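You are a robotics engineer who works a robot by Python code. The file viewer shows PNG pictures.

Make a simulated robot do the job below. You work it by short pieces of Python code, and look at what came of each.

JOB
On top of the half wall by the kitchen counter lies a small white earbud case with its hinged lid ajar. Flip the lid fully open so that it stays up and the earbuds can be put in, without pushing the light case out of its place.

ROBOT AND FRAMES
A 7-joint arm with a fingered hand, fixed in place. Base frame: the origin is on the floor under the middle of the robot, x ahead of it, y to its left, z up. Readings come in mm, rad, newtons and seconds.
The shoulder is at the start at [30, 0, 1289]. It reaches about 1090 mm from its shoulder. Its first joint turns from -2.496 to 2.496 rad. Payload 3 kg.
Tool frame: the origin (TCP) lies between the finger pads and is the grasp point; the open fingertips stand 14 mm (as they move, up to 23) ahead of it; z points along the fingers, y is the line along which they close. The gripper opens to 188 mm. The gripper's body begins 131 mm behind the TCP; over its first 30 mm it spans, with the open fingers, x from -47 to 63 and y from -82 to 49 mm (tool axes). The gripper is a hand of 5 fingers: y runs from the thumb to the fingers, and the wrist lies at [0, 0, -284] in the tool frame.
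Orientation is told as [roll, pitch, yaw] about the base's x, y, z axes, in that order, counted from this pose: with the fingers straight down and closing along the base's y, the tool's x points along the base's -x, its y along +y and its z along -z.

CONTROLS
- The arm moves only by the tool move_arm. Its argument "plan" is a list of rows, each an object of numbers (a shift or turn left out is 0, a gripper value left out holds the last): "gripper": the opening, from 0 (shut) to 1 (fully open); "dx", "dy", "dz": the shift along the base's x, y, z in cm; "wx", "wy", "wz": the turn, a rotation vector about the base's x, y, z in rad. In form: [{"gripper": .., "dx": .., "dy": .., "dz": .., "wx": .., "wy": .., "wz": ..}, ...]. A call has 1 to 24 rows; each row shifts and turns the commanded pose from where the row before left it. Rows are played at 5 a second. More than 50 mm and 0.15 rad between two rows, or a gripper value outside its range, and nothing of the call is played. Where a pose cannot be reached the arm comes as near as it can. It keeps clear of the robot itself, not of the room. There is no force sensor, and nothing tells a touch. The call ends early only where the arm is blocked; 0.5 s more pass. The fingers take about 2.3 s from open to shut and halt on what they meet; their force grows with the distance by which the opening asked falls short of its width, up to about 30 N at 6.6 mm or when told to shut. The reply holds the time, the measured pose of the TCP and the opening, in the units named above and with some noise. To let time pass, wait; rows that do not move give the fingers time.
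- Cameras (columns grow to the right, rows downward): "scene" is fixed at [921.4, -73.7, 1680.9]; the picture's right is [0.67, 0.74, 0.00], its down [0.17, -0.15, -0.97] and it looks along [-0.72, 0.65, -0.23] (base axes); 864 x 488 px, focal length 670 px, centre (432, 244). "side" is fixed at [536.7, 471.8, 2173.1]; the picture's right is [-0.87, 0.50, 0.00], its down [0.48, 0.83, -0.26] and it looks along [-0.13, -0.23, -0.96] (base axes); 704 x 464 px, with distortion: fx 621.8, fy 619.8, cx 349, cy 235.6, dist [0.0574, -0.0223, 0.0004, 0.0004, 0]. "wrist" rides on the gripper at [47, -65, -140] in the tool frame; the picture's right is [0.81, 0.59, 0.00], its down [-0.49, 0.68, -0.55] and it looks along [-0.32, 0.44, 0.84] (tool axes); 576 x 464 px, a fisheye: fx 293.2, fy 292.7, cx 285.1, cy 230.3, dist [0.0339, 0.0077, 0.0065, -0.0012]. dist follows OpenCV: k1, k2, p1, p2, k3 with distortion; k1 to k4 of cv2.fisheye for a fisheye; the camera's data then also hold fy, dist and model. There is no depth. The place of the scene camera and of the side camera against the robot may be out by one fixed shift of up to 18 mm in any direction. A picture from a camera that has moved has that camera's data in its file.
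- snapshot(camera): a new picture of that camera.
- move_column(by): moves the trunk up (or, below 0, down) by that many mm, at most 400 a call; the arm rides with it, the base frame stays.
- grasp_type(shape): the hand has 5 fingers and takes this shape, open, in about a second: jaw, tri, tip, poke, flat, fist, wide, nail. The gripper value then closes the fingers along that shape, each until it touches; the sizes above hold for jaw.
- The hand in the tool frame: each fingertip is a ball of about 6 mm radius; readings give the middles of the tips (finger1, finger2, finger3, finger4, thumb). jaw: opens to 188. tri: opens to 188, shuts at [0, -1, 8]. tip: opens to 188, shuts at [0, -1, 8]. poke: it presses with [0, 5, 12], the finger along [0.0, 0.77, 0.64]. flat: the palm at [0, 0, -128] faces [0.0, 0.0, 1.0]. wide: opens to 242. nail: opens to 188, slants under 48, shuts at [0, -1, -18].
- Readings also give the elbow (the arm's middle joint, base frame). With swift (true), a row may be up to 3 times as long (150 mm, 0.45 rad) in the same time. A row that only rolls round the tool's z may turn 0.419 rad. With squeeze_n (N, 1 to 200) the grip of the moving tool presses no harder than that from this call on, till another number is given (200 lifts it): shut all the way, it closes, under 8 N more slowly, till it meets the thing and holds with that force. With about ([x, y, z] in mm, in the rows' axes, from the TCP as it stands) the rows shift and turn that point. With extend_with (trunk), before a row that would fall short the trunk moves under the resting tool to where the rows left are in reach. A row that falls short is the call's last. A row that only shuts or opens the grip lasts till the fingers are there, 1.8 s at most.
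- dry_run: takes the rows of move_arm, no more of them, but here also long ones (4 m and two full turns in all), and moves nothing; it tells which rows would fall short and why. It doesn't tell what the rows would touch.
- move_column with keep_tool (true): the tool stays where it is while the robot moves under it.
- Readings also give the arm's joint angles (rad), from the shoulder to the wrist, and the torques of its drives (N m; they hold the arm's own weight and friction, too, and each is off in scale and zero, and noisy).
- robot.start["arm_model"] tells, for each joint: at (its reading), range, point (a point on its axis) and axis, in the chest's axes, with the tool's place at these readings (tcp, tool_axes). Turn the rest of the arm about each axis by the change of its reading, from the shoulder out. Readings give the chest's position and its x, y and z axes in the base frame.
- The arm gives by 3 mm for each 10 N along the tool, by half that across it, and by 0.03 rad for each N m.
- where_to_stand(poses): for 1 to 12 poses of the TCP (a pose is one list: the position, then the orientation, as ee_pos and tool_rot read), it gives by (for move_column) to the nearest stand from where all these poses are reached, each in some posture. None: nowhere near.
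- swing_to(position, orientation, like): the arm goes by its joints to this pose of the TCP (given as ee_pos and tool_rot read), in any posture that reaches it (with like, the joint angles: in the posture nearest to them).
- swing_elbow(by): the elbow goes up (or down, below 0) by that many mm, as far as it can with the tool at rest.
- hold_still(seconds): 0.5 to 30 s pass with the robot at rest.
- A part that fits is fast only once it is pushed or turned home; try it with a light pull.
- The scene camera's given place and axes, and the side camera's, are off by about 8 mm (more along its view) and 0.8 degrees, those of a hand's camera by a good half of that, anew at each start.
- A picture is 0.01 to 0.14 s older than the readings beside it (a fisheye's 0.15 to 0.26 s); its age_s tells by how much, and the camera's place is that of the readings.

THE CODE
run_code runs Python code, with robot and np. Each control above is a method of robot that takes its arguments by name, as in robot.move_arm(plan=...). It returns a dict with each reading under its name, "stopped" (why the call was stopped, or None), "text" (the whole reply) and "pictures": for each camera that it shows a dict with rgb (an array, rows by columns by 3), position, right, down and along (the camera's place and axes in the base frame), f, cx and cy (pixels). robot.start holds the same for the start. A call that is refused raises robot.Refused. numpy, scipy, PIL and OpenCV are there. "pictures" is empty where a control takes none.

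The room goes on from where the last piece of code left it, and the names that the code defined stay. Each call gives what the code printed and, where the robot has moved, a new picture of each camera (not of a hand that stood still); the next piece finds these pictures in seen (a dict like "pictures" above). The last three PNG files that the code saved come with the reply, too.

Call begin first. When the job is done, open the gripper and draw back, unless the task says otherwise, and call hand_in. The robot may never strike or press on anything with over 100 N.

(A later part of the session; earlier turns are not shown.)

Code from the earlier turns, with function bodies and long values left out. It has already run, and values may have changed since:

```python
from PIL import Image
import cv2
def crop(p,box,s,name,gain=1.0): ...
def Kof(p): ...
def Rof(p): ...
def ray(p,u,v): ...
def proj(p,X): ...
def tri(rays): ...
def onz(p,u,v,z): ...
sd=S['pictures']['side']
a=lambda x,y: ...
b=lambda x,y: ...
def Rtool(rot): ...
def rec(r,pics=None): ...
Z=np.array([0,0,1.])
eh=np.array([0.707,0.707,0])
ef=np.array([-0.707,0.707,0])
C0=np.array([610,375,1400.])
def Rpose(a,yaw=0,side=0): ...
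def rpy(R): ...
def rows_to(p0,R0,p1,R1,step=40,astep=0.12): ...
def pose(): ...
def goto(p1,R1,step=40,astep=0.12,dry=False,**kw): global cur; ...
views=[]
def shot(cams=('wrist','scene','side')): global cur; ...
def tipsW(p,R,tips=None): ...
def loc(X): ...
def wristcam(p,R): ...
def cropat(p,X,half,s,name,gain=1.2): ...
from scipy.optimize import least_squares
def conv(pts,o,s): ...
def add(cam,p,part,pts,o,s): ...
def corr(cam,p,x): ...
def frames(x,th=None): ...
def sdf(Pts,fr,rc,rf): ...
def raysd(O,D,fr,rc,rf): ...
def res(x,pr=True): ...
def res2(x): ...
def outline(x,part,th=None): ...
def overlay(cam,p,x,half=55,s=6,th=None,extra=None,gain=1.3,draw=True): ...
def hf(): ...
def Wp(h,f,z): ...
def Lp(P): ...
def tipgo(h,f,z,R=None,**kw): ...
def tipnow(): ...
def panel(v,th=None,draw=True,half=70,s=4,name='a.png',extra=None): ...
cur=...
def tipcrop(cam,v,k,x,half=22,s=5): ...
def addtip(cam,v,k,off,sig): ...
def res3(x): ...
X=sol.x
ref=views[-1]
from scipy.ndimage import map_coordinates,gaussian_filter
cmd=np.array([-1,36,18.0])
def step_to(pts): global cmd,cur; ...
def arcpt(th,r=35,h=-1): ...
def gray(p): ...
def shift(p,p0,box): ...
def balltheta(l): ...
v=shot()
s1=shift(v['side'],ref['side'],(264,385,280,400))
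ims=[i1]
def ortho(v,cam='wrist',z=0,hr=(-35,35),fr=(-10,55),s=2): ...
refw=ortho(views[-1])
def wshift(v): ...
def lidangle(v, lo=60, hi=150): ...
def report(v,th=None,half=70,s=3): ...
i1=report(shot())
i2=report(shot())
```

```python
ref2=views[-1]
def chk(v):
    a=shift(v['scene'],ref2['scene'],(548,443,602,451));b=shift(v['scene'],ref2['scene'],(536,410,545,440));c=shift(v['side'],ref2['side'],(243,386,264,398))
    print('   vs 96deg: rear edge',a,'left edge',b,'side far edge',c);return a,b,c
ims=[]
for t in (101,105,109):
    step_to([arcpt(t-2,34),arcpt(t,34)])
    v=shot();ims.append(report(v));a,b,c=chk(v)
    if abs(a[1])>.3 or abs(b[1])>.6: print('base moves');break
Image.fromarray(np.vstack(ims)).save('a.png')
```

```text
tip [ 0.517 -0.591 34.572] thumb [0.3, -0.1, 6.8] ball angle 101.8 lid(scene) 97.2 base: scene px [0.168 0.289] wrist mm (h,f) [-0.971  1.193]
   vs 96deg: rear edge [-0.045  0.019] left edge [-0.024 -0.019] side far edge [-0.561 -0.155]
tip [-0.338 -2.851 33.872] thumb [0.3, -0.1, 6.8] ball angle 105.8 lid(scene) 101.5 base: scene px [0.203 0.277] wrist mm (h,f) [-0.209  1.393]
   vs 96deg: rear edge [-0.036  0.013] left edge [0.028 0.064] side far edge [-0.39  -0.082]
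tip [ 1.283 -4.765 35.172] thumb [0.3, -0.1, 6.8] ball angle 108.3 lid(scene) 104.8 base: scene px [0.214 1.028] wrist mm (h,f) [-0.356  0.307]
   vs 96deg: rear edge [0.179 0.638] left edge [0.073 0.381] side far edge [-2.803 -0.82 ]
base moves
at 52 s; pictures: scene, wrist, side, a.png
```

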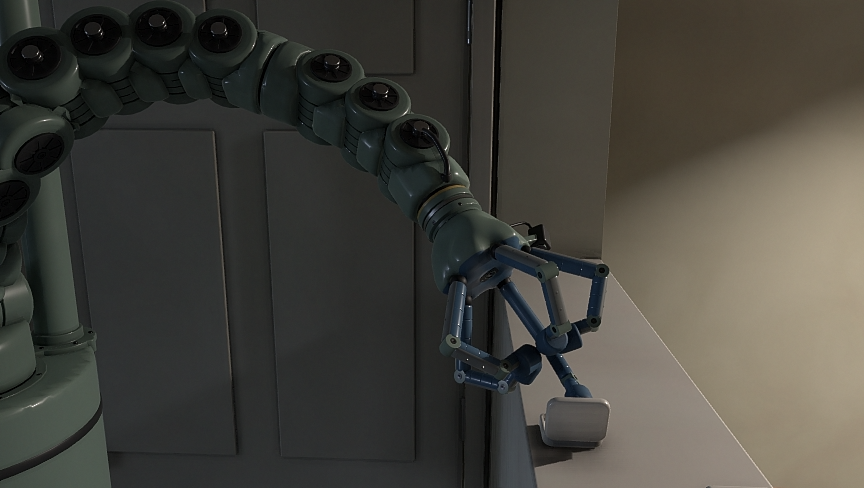

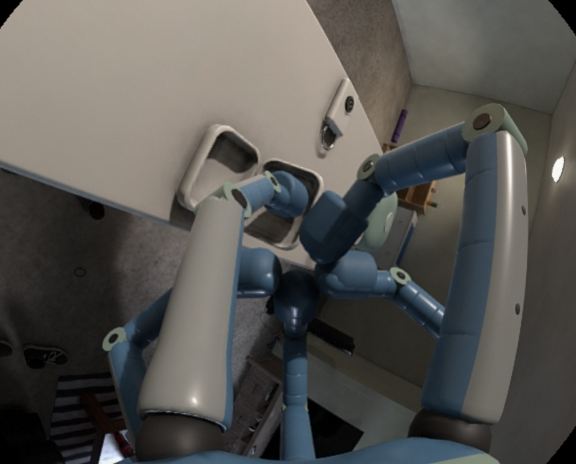

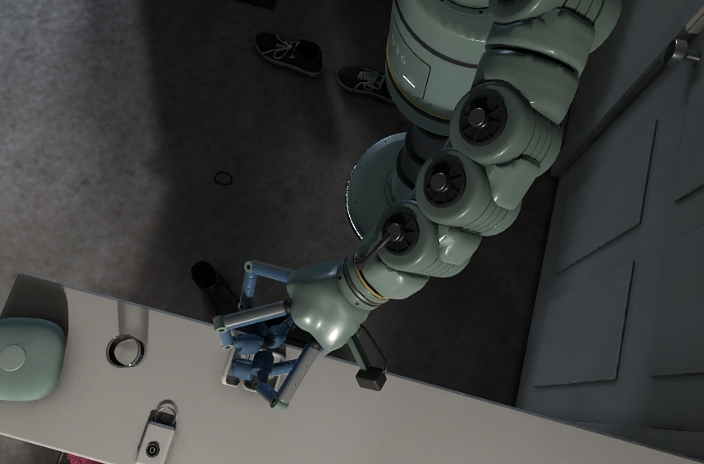

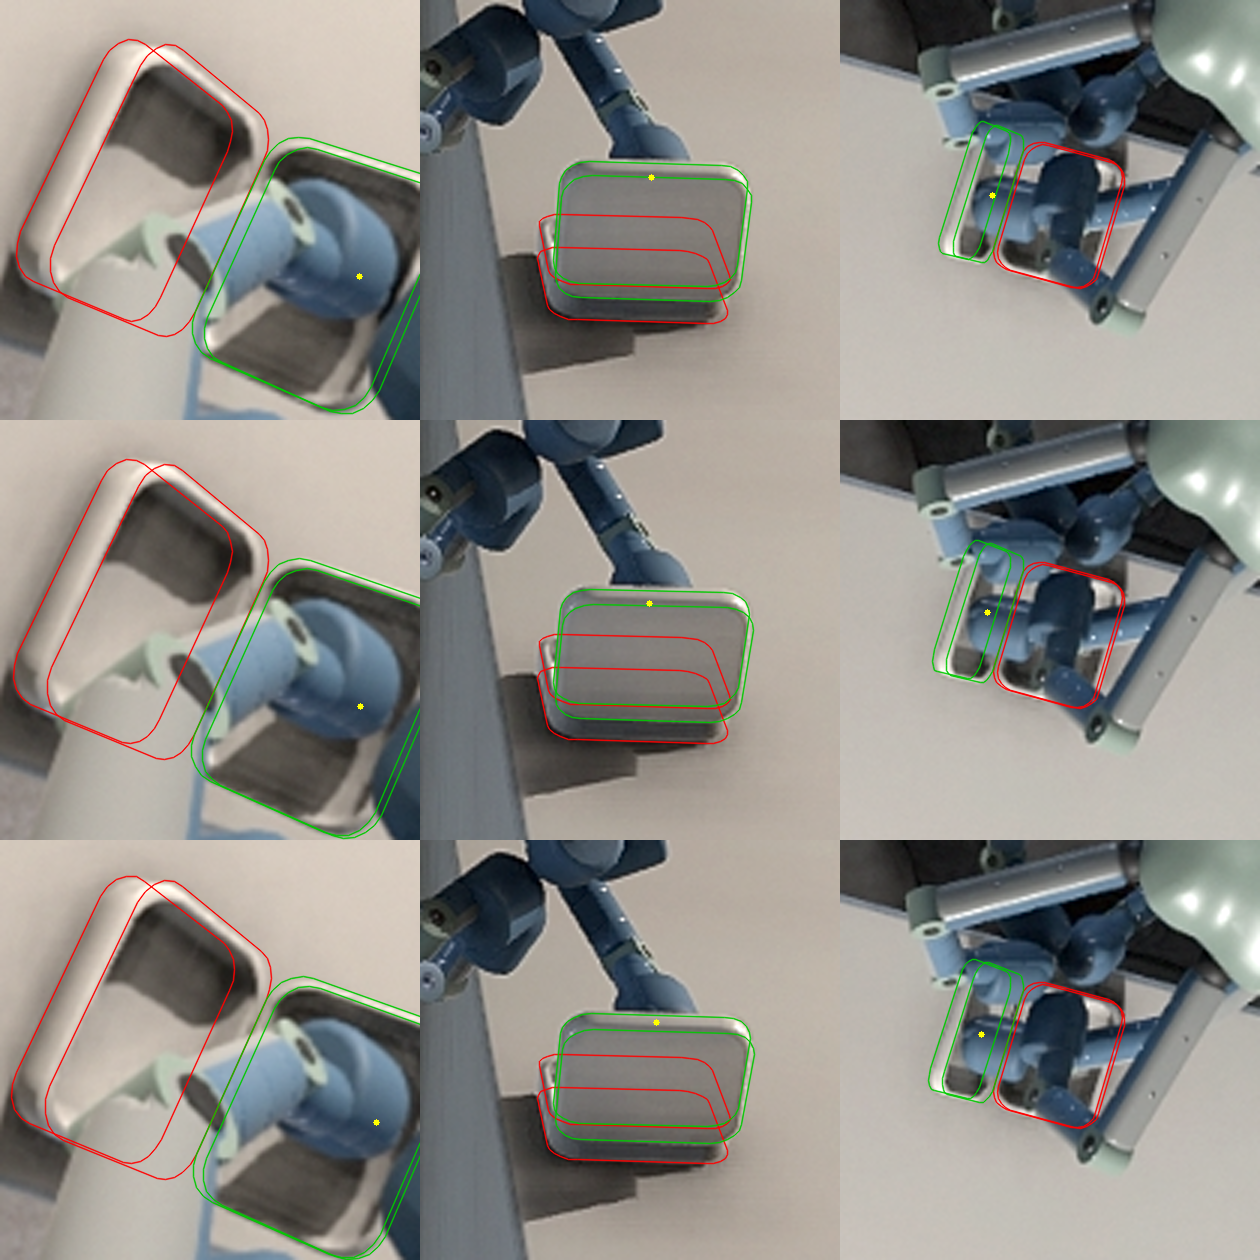

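```python
def cr(p,box,s,g=1.6):
    x0,y0,x1,y1=box;c=np.clip(255*(p['rgb'][y0:y1,x0:x1]/255*g)**.8,0,255).astype(np.uint8)
    return cv2.resize(c,None,fx=s,fy=s,interpolation=cv2.INTER_CUBIC)
def df(p,q,box,s):
    x0,y0,x1,y1=box;d=gray(p)-gray(q);d=np.clip(128+5*d[y0:y1,x0:x1],0,255).astype(np.uint8)
    return cv2.resize(np.dstack([d]*3),None,fx=s,fy=s,interpolation=cv2.INTER_CUBIC)
b1=(530,385,620,460);b2=(210,335,300,410)
Image.fromarray(np.vstack([np.hstack([cr(views[i]['scene'],b1,5) for i in (-3,-2,-1)]),np.hstack([df(views[i]['scene'],views[i-1]['scene'],b1,5) for i in (-3,-2,-1)])])).save('a.png')
Image.fromarray(np.vstack([np.hstack([cr(views[i]['side'],b2,5,1.2) for i in (-3,-2,-1)]),np.hstack([df(views[i]['side'],views[i-1]['side'],b2,5) for i in (-3,-2,-1)])])).save('b.png')
for i in (-3,-2,-1):
    print('lid top',shift(views[i]['scene'],views[i-1]['scene'],(590,390,614,408)),'lid bottom',shift(views[i]['scene'],views[i-1]['scene'],(552,436,604,444)),'side lid tip',shift(views[i]['side'],views[i-1]['side'],(217,372,231,390)))
```

```text
lid top [0.648 2.112] lid bottom [-0.115  0.438] side lid tip [-1.917 -0.552]
lid top [0.609 2.316] lid bottom [-0.076  0.448] side lid tip [-2.305 -0.567]
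lid top [0.261 2.083] lid bottom [0.115 0.836] side lid tip [-2.127 -0.796]
at 52 s; pictures: a.png, b.png
```

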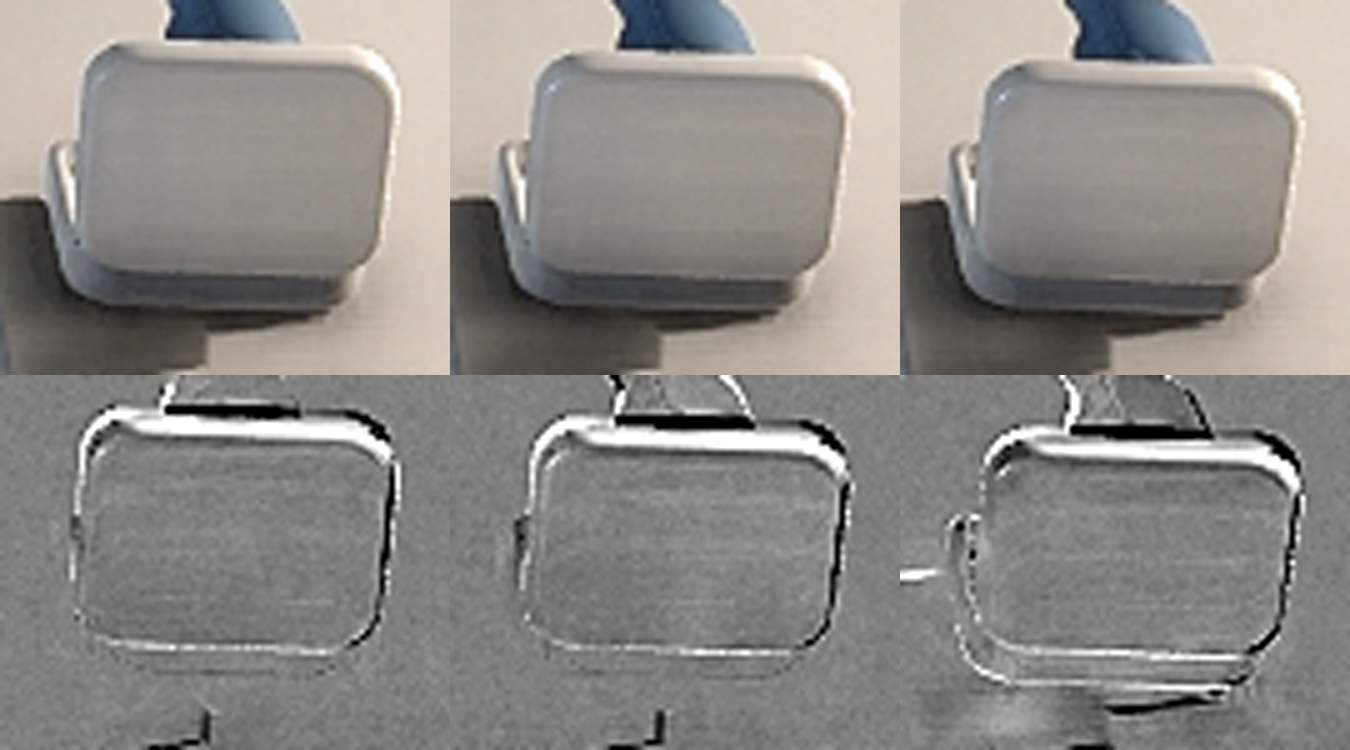

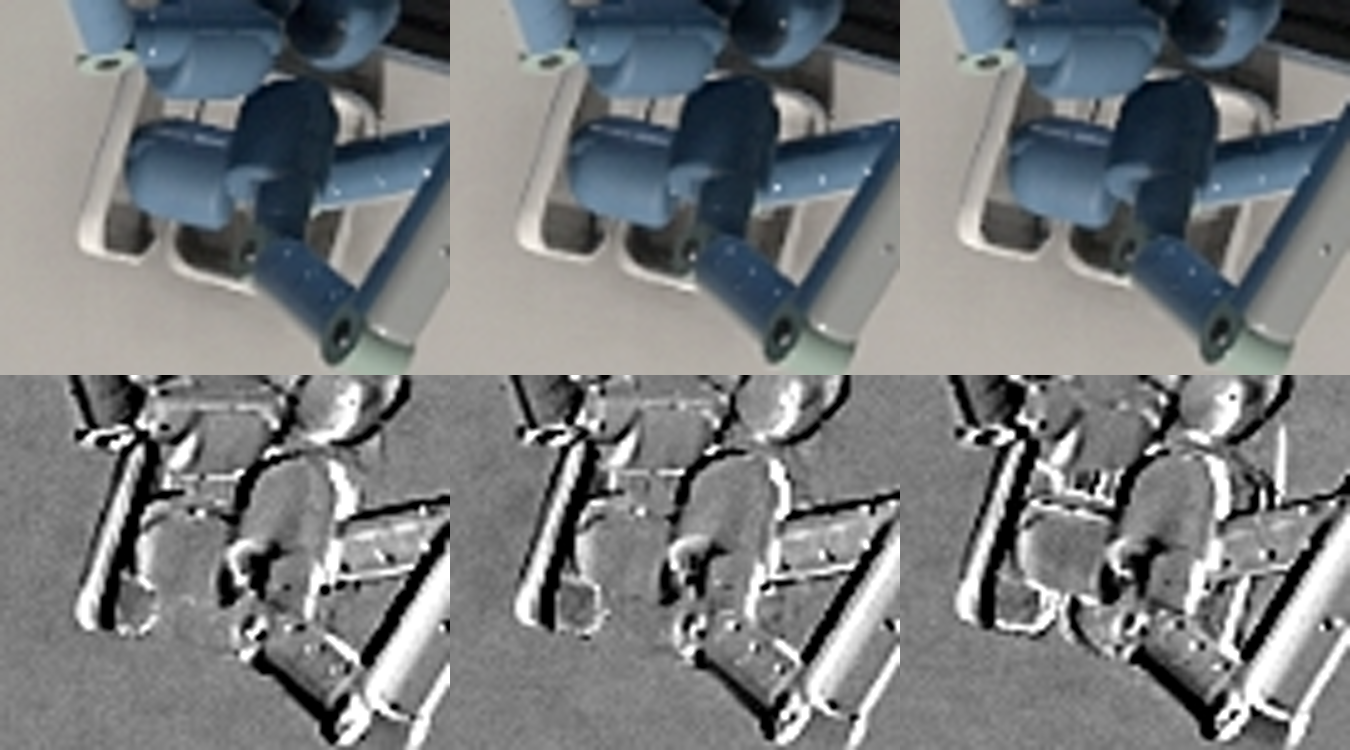

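```python
step_to([cmd+np.array([0,-0.9,-1.0])])
v=shot();i1=report(v);chk(v)
i=-1
print('lid top',shift(views[i]['scene'],views[i-1]['scene'],(590,390,614,408)),'lid bottom',shift(views[i]['scene'],views[i-1]['scene'],(552,436,604,444)),'side lid tip',shift(views[i]['side'],views[i-1]['side'],(217,372,231,390)),'side base corner',shift(views[i]['side'],views[i-1]['side'],(241,383,251,395)))
Image.fromarray(np.vstack([np.hstack([cr(views[-2]['scene'],b1,5),cr(v['scene'],b1,5),df(v['scene'],views[-2]['scene'],b1,5)]),np.hstack([cr(views[-2]['side'],b2,5,1.2),cr(v['side'],b2,5,1.2),df(v['side'],views[-2]['side'],b2,5)])])).save('a.png')
```

```text
tip [ 0.29  -5.752 31.572] thumb [0.3, -0.1, 6.8] ball angle 112.0 lid(scene) 106.8 base: scene px [0.688 2.343] wrist mm (h,f) [-0.637 -2.322]
   vs 96deg: rear edge [0.597 2.075] left edge [0.237 1.212] side far edge [-3.724 -1.245]
lid top [0.07  1.153] lid bottom [0.545 1.192] side lid tip [-1.841 -0.83 ] side base corner [-1.726 -0.616]
at 54 s; pictures: scene, wrist, side, a.png
```

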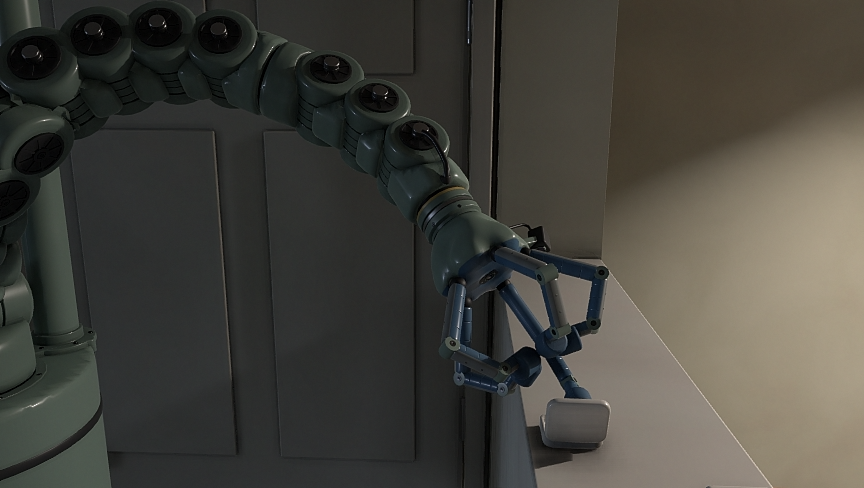

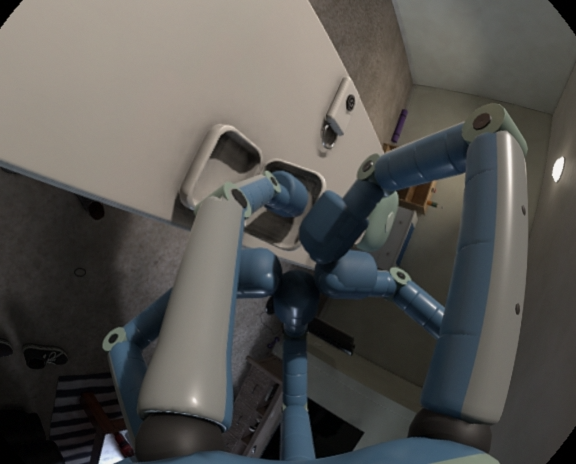

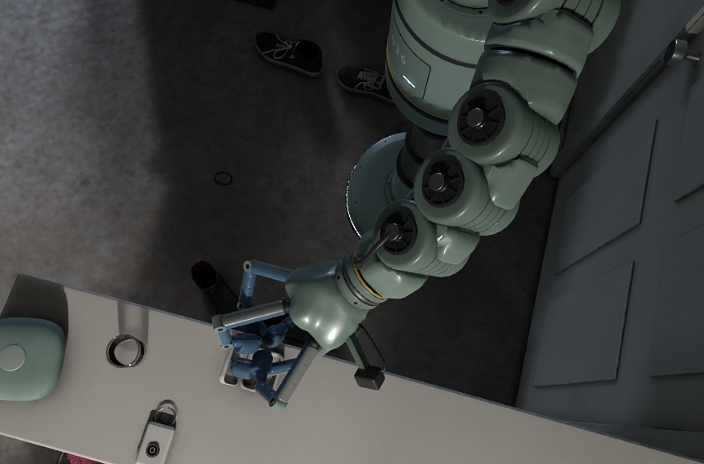

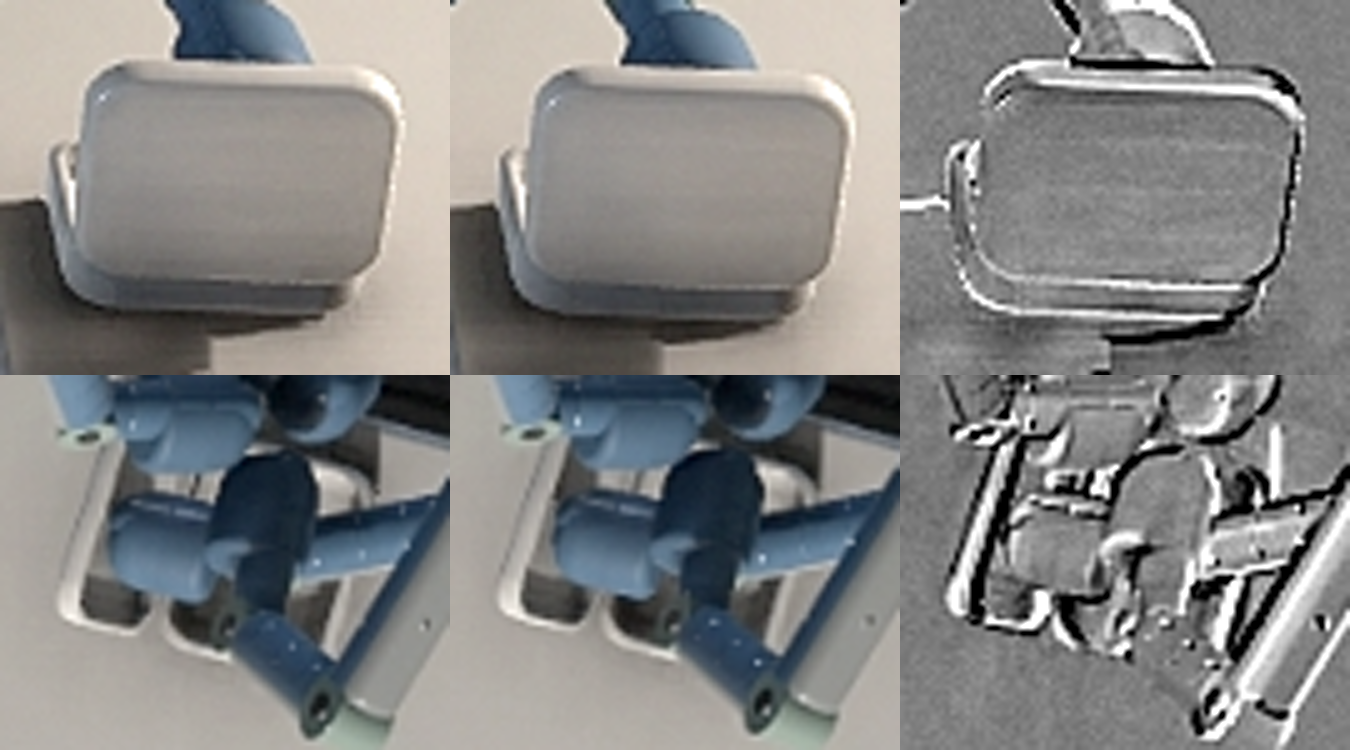

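```python
last=views[-1]
c=cmd.copy()
step_to([c+[0,2,.7],c+[0,5,1.7],c+[0,10,3.5],c+[0,18,7],c+[0,28,14],c+[0,40,26],c+[0,55,42],c+[0,70,60],c+[0,85,75]])
v=shot()
print(Lp(tipnow()))
print('lid top',shift(v['scene'],last['scene'],(594,392,614,408)),'base',shift(v['scene'],last['scene'],(548,444,602,453)))
Image.fromarray(np.hstack([cr(v['scene'],b1,7),cr(v['side'],b2,7,1.2)])).save('a.png')
```

```text
[[ -0.718  79.393 106.483]]
lid top [-0.003 -0.012] base [ 0.004 -0.021]
at 57 s; pictures: scene, wrist, side, a.png
```

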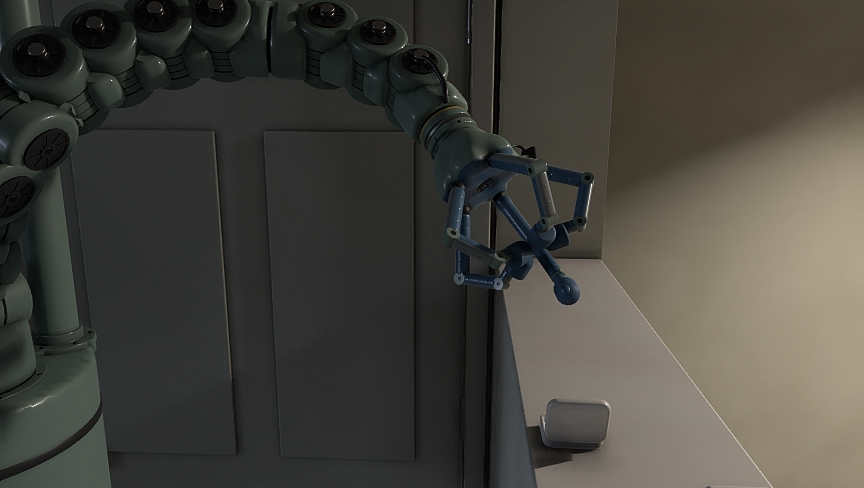

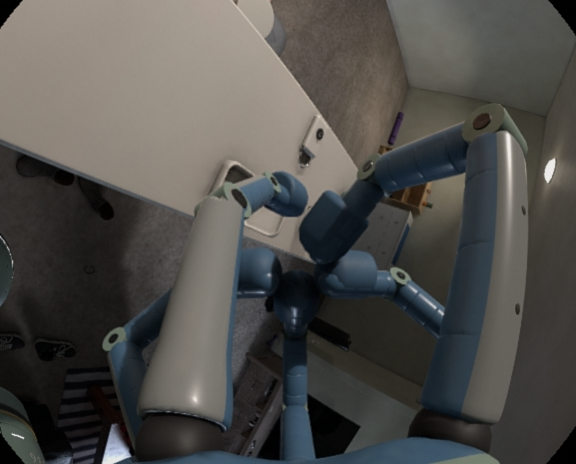

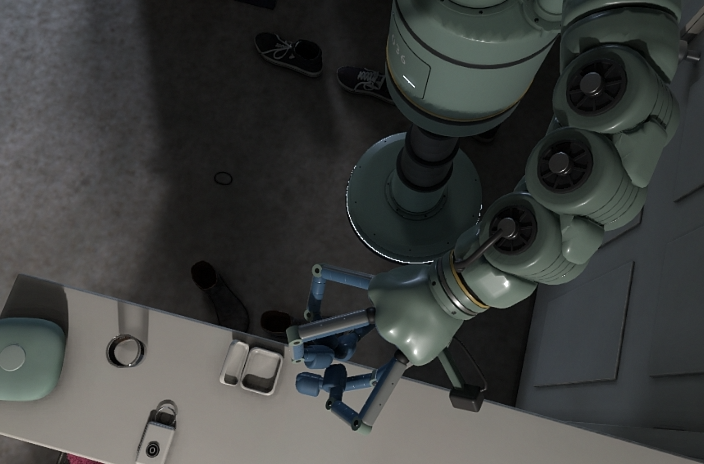

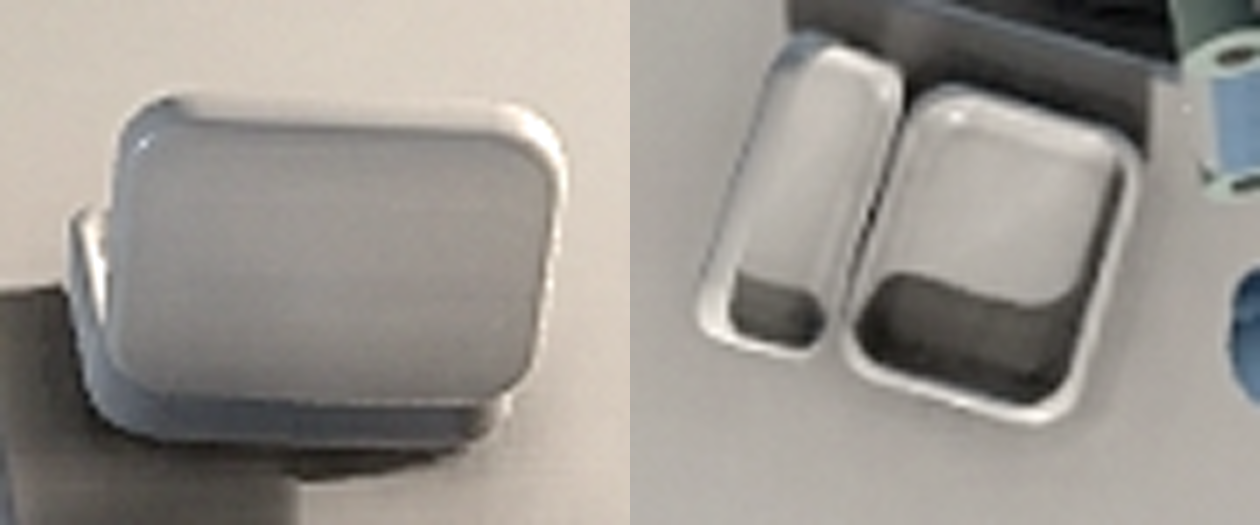

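```python
print(goto(C0+Z*150-eh*130+ef*20,Rpose(15,0,-40)))
cur=robot.grasp_type(shape='jaw')
cur=robot.move_arm(plan=[{'gripper':1.0}])
cur=robot.hold_still(seconds=5)
v=shot();print(cur['text'])
print('since release: lid top',shift(v['scene'],last['scene'],(594,392,614,408)),'base',shift(v['scene'],last['scene'],(548,444,602,453)))
d=shift(v['side'],sd,(268,362,290,399));print('base shift in side px',d,'mm',np.linalg.norm(d)*1.27)
Xf=X.copy();Xf[:3]-=hf()[2]*3.6
ims=[np.hstack([overlay(c,v[c],Xf,50,4,np.radians(t)) for c in ('wrist','scene','side')]) for t in (105,110)]
Image.fromarray(np.vstack(ims)).save('a.png')
for nm,bx in (('glass',(100,328,150,372)),('lock',(135,398,182,462)),('green',(2,315,70,402))): print(nm,shift(v['side'],sd,bx))
```

```text
True
time: 64.7
ee_pos: [502.8, 296.1, 1549.9]
tool_rot: [0.264, 0.698, -2.355]
grip_width: 187.8
shape: jaw
fingertips: [[94.6, -31.3, 7.6], [59.2, 81.0, 7.8], [-59.0, 81.1, 7.8], [-95.5, -31.2, 7.7], [0.0, -99.1, 8.4]]
joint angles: [-0.688, 0.023, 0.003, 0.422, -0.325, 0.232, 1.742]
joint torques: [-0.3, -8.93, -1.01, -4.9, -0.31, -0.55, -0.02]
elbow: [147.7, 98.2, 1842.3]
trunk travel left (down, up): [-457.0, 33.0]
chest position: [1.0, 1.4, 1433.6]
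chest axes: [[1.0, 0.0, 0.0], [0.0, 1.0, 0.0], [0.0, 0.0, 1.0]]
since release: lid top [0.007 0.005] base [ 0.014 -0.029]
base shift in side px [-2.797 -0.663] mm 3.650894440949067
glass [0.002 0.008]
lock [-0.007  0.001]
green [-0.     0.002]
at 65 s; pictures: scene, wrist, side, a.png
```

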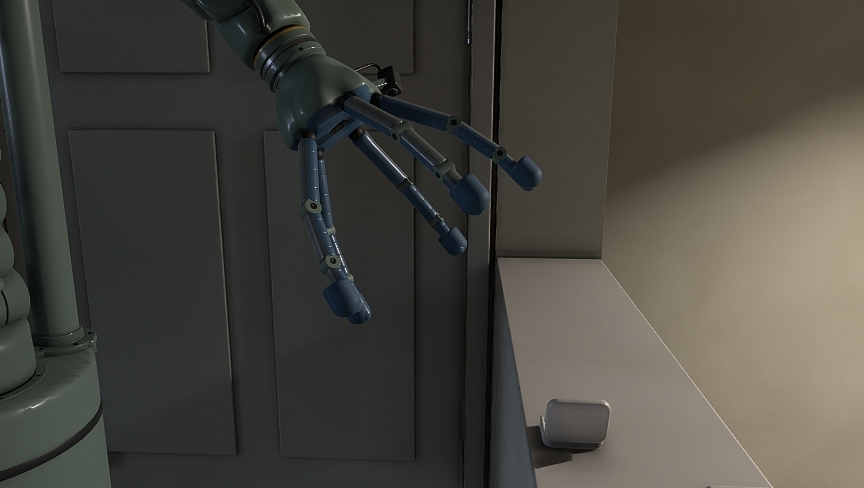

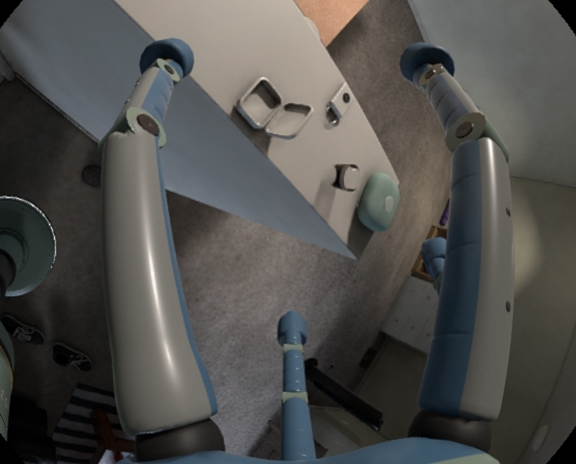

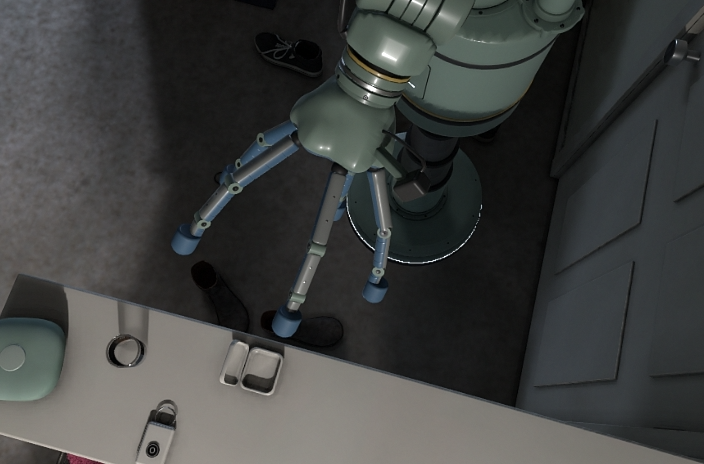

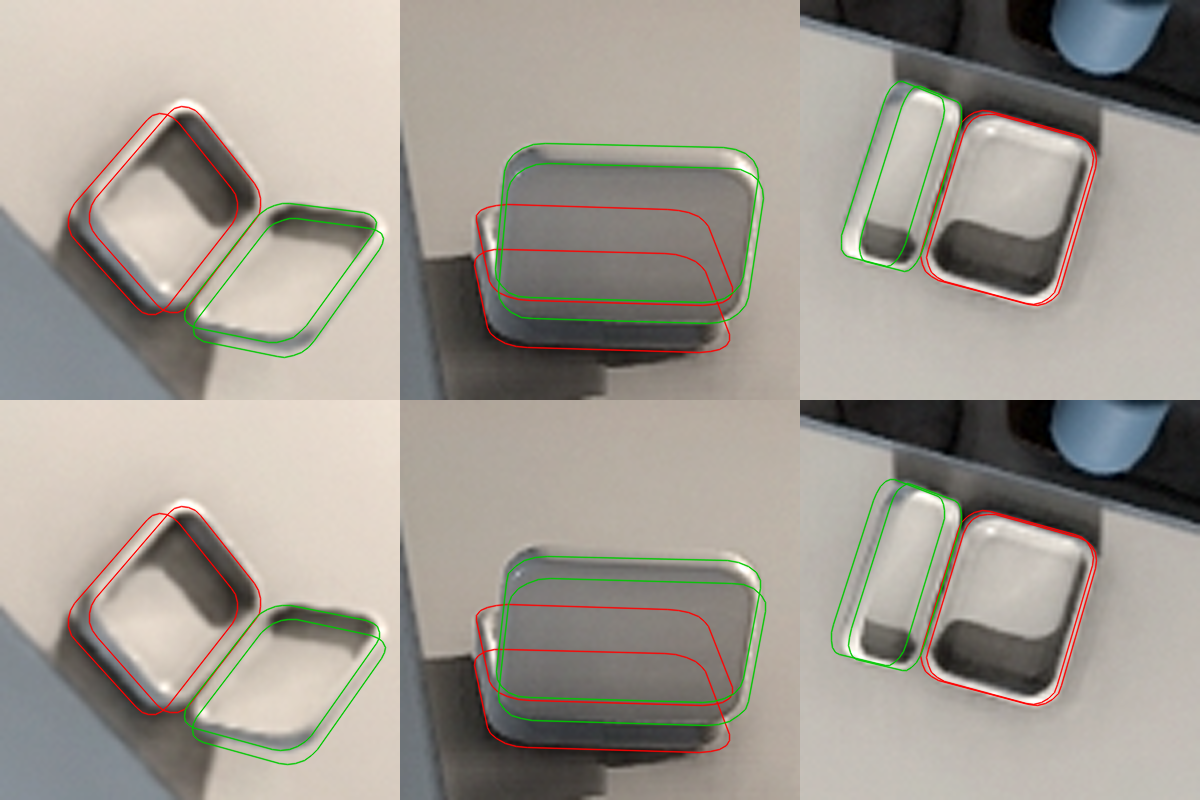

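Request:
hand_in()

```text
Handed in.
```

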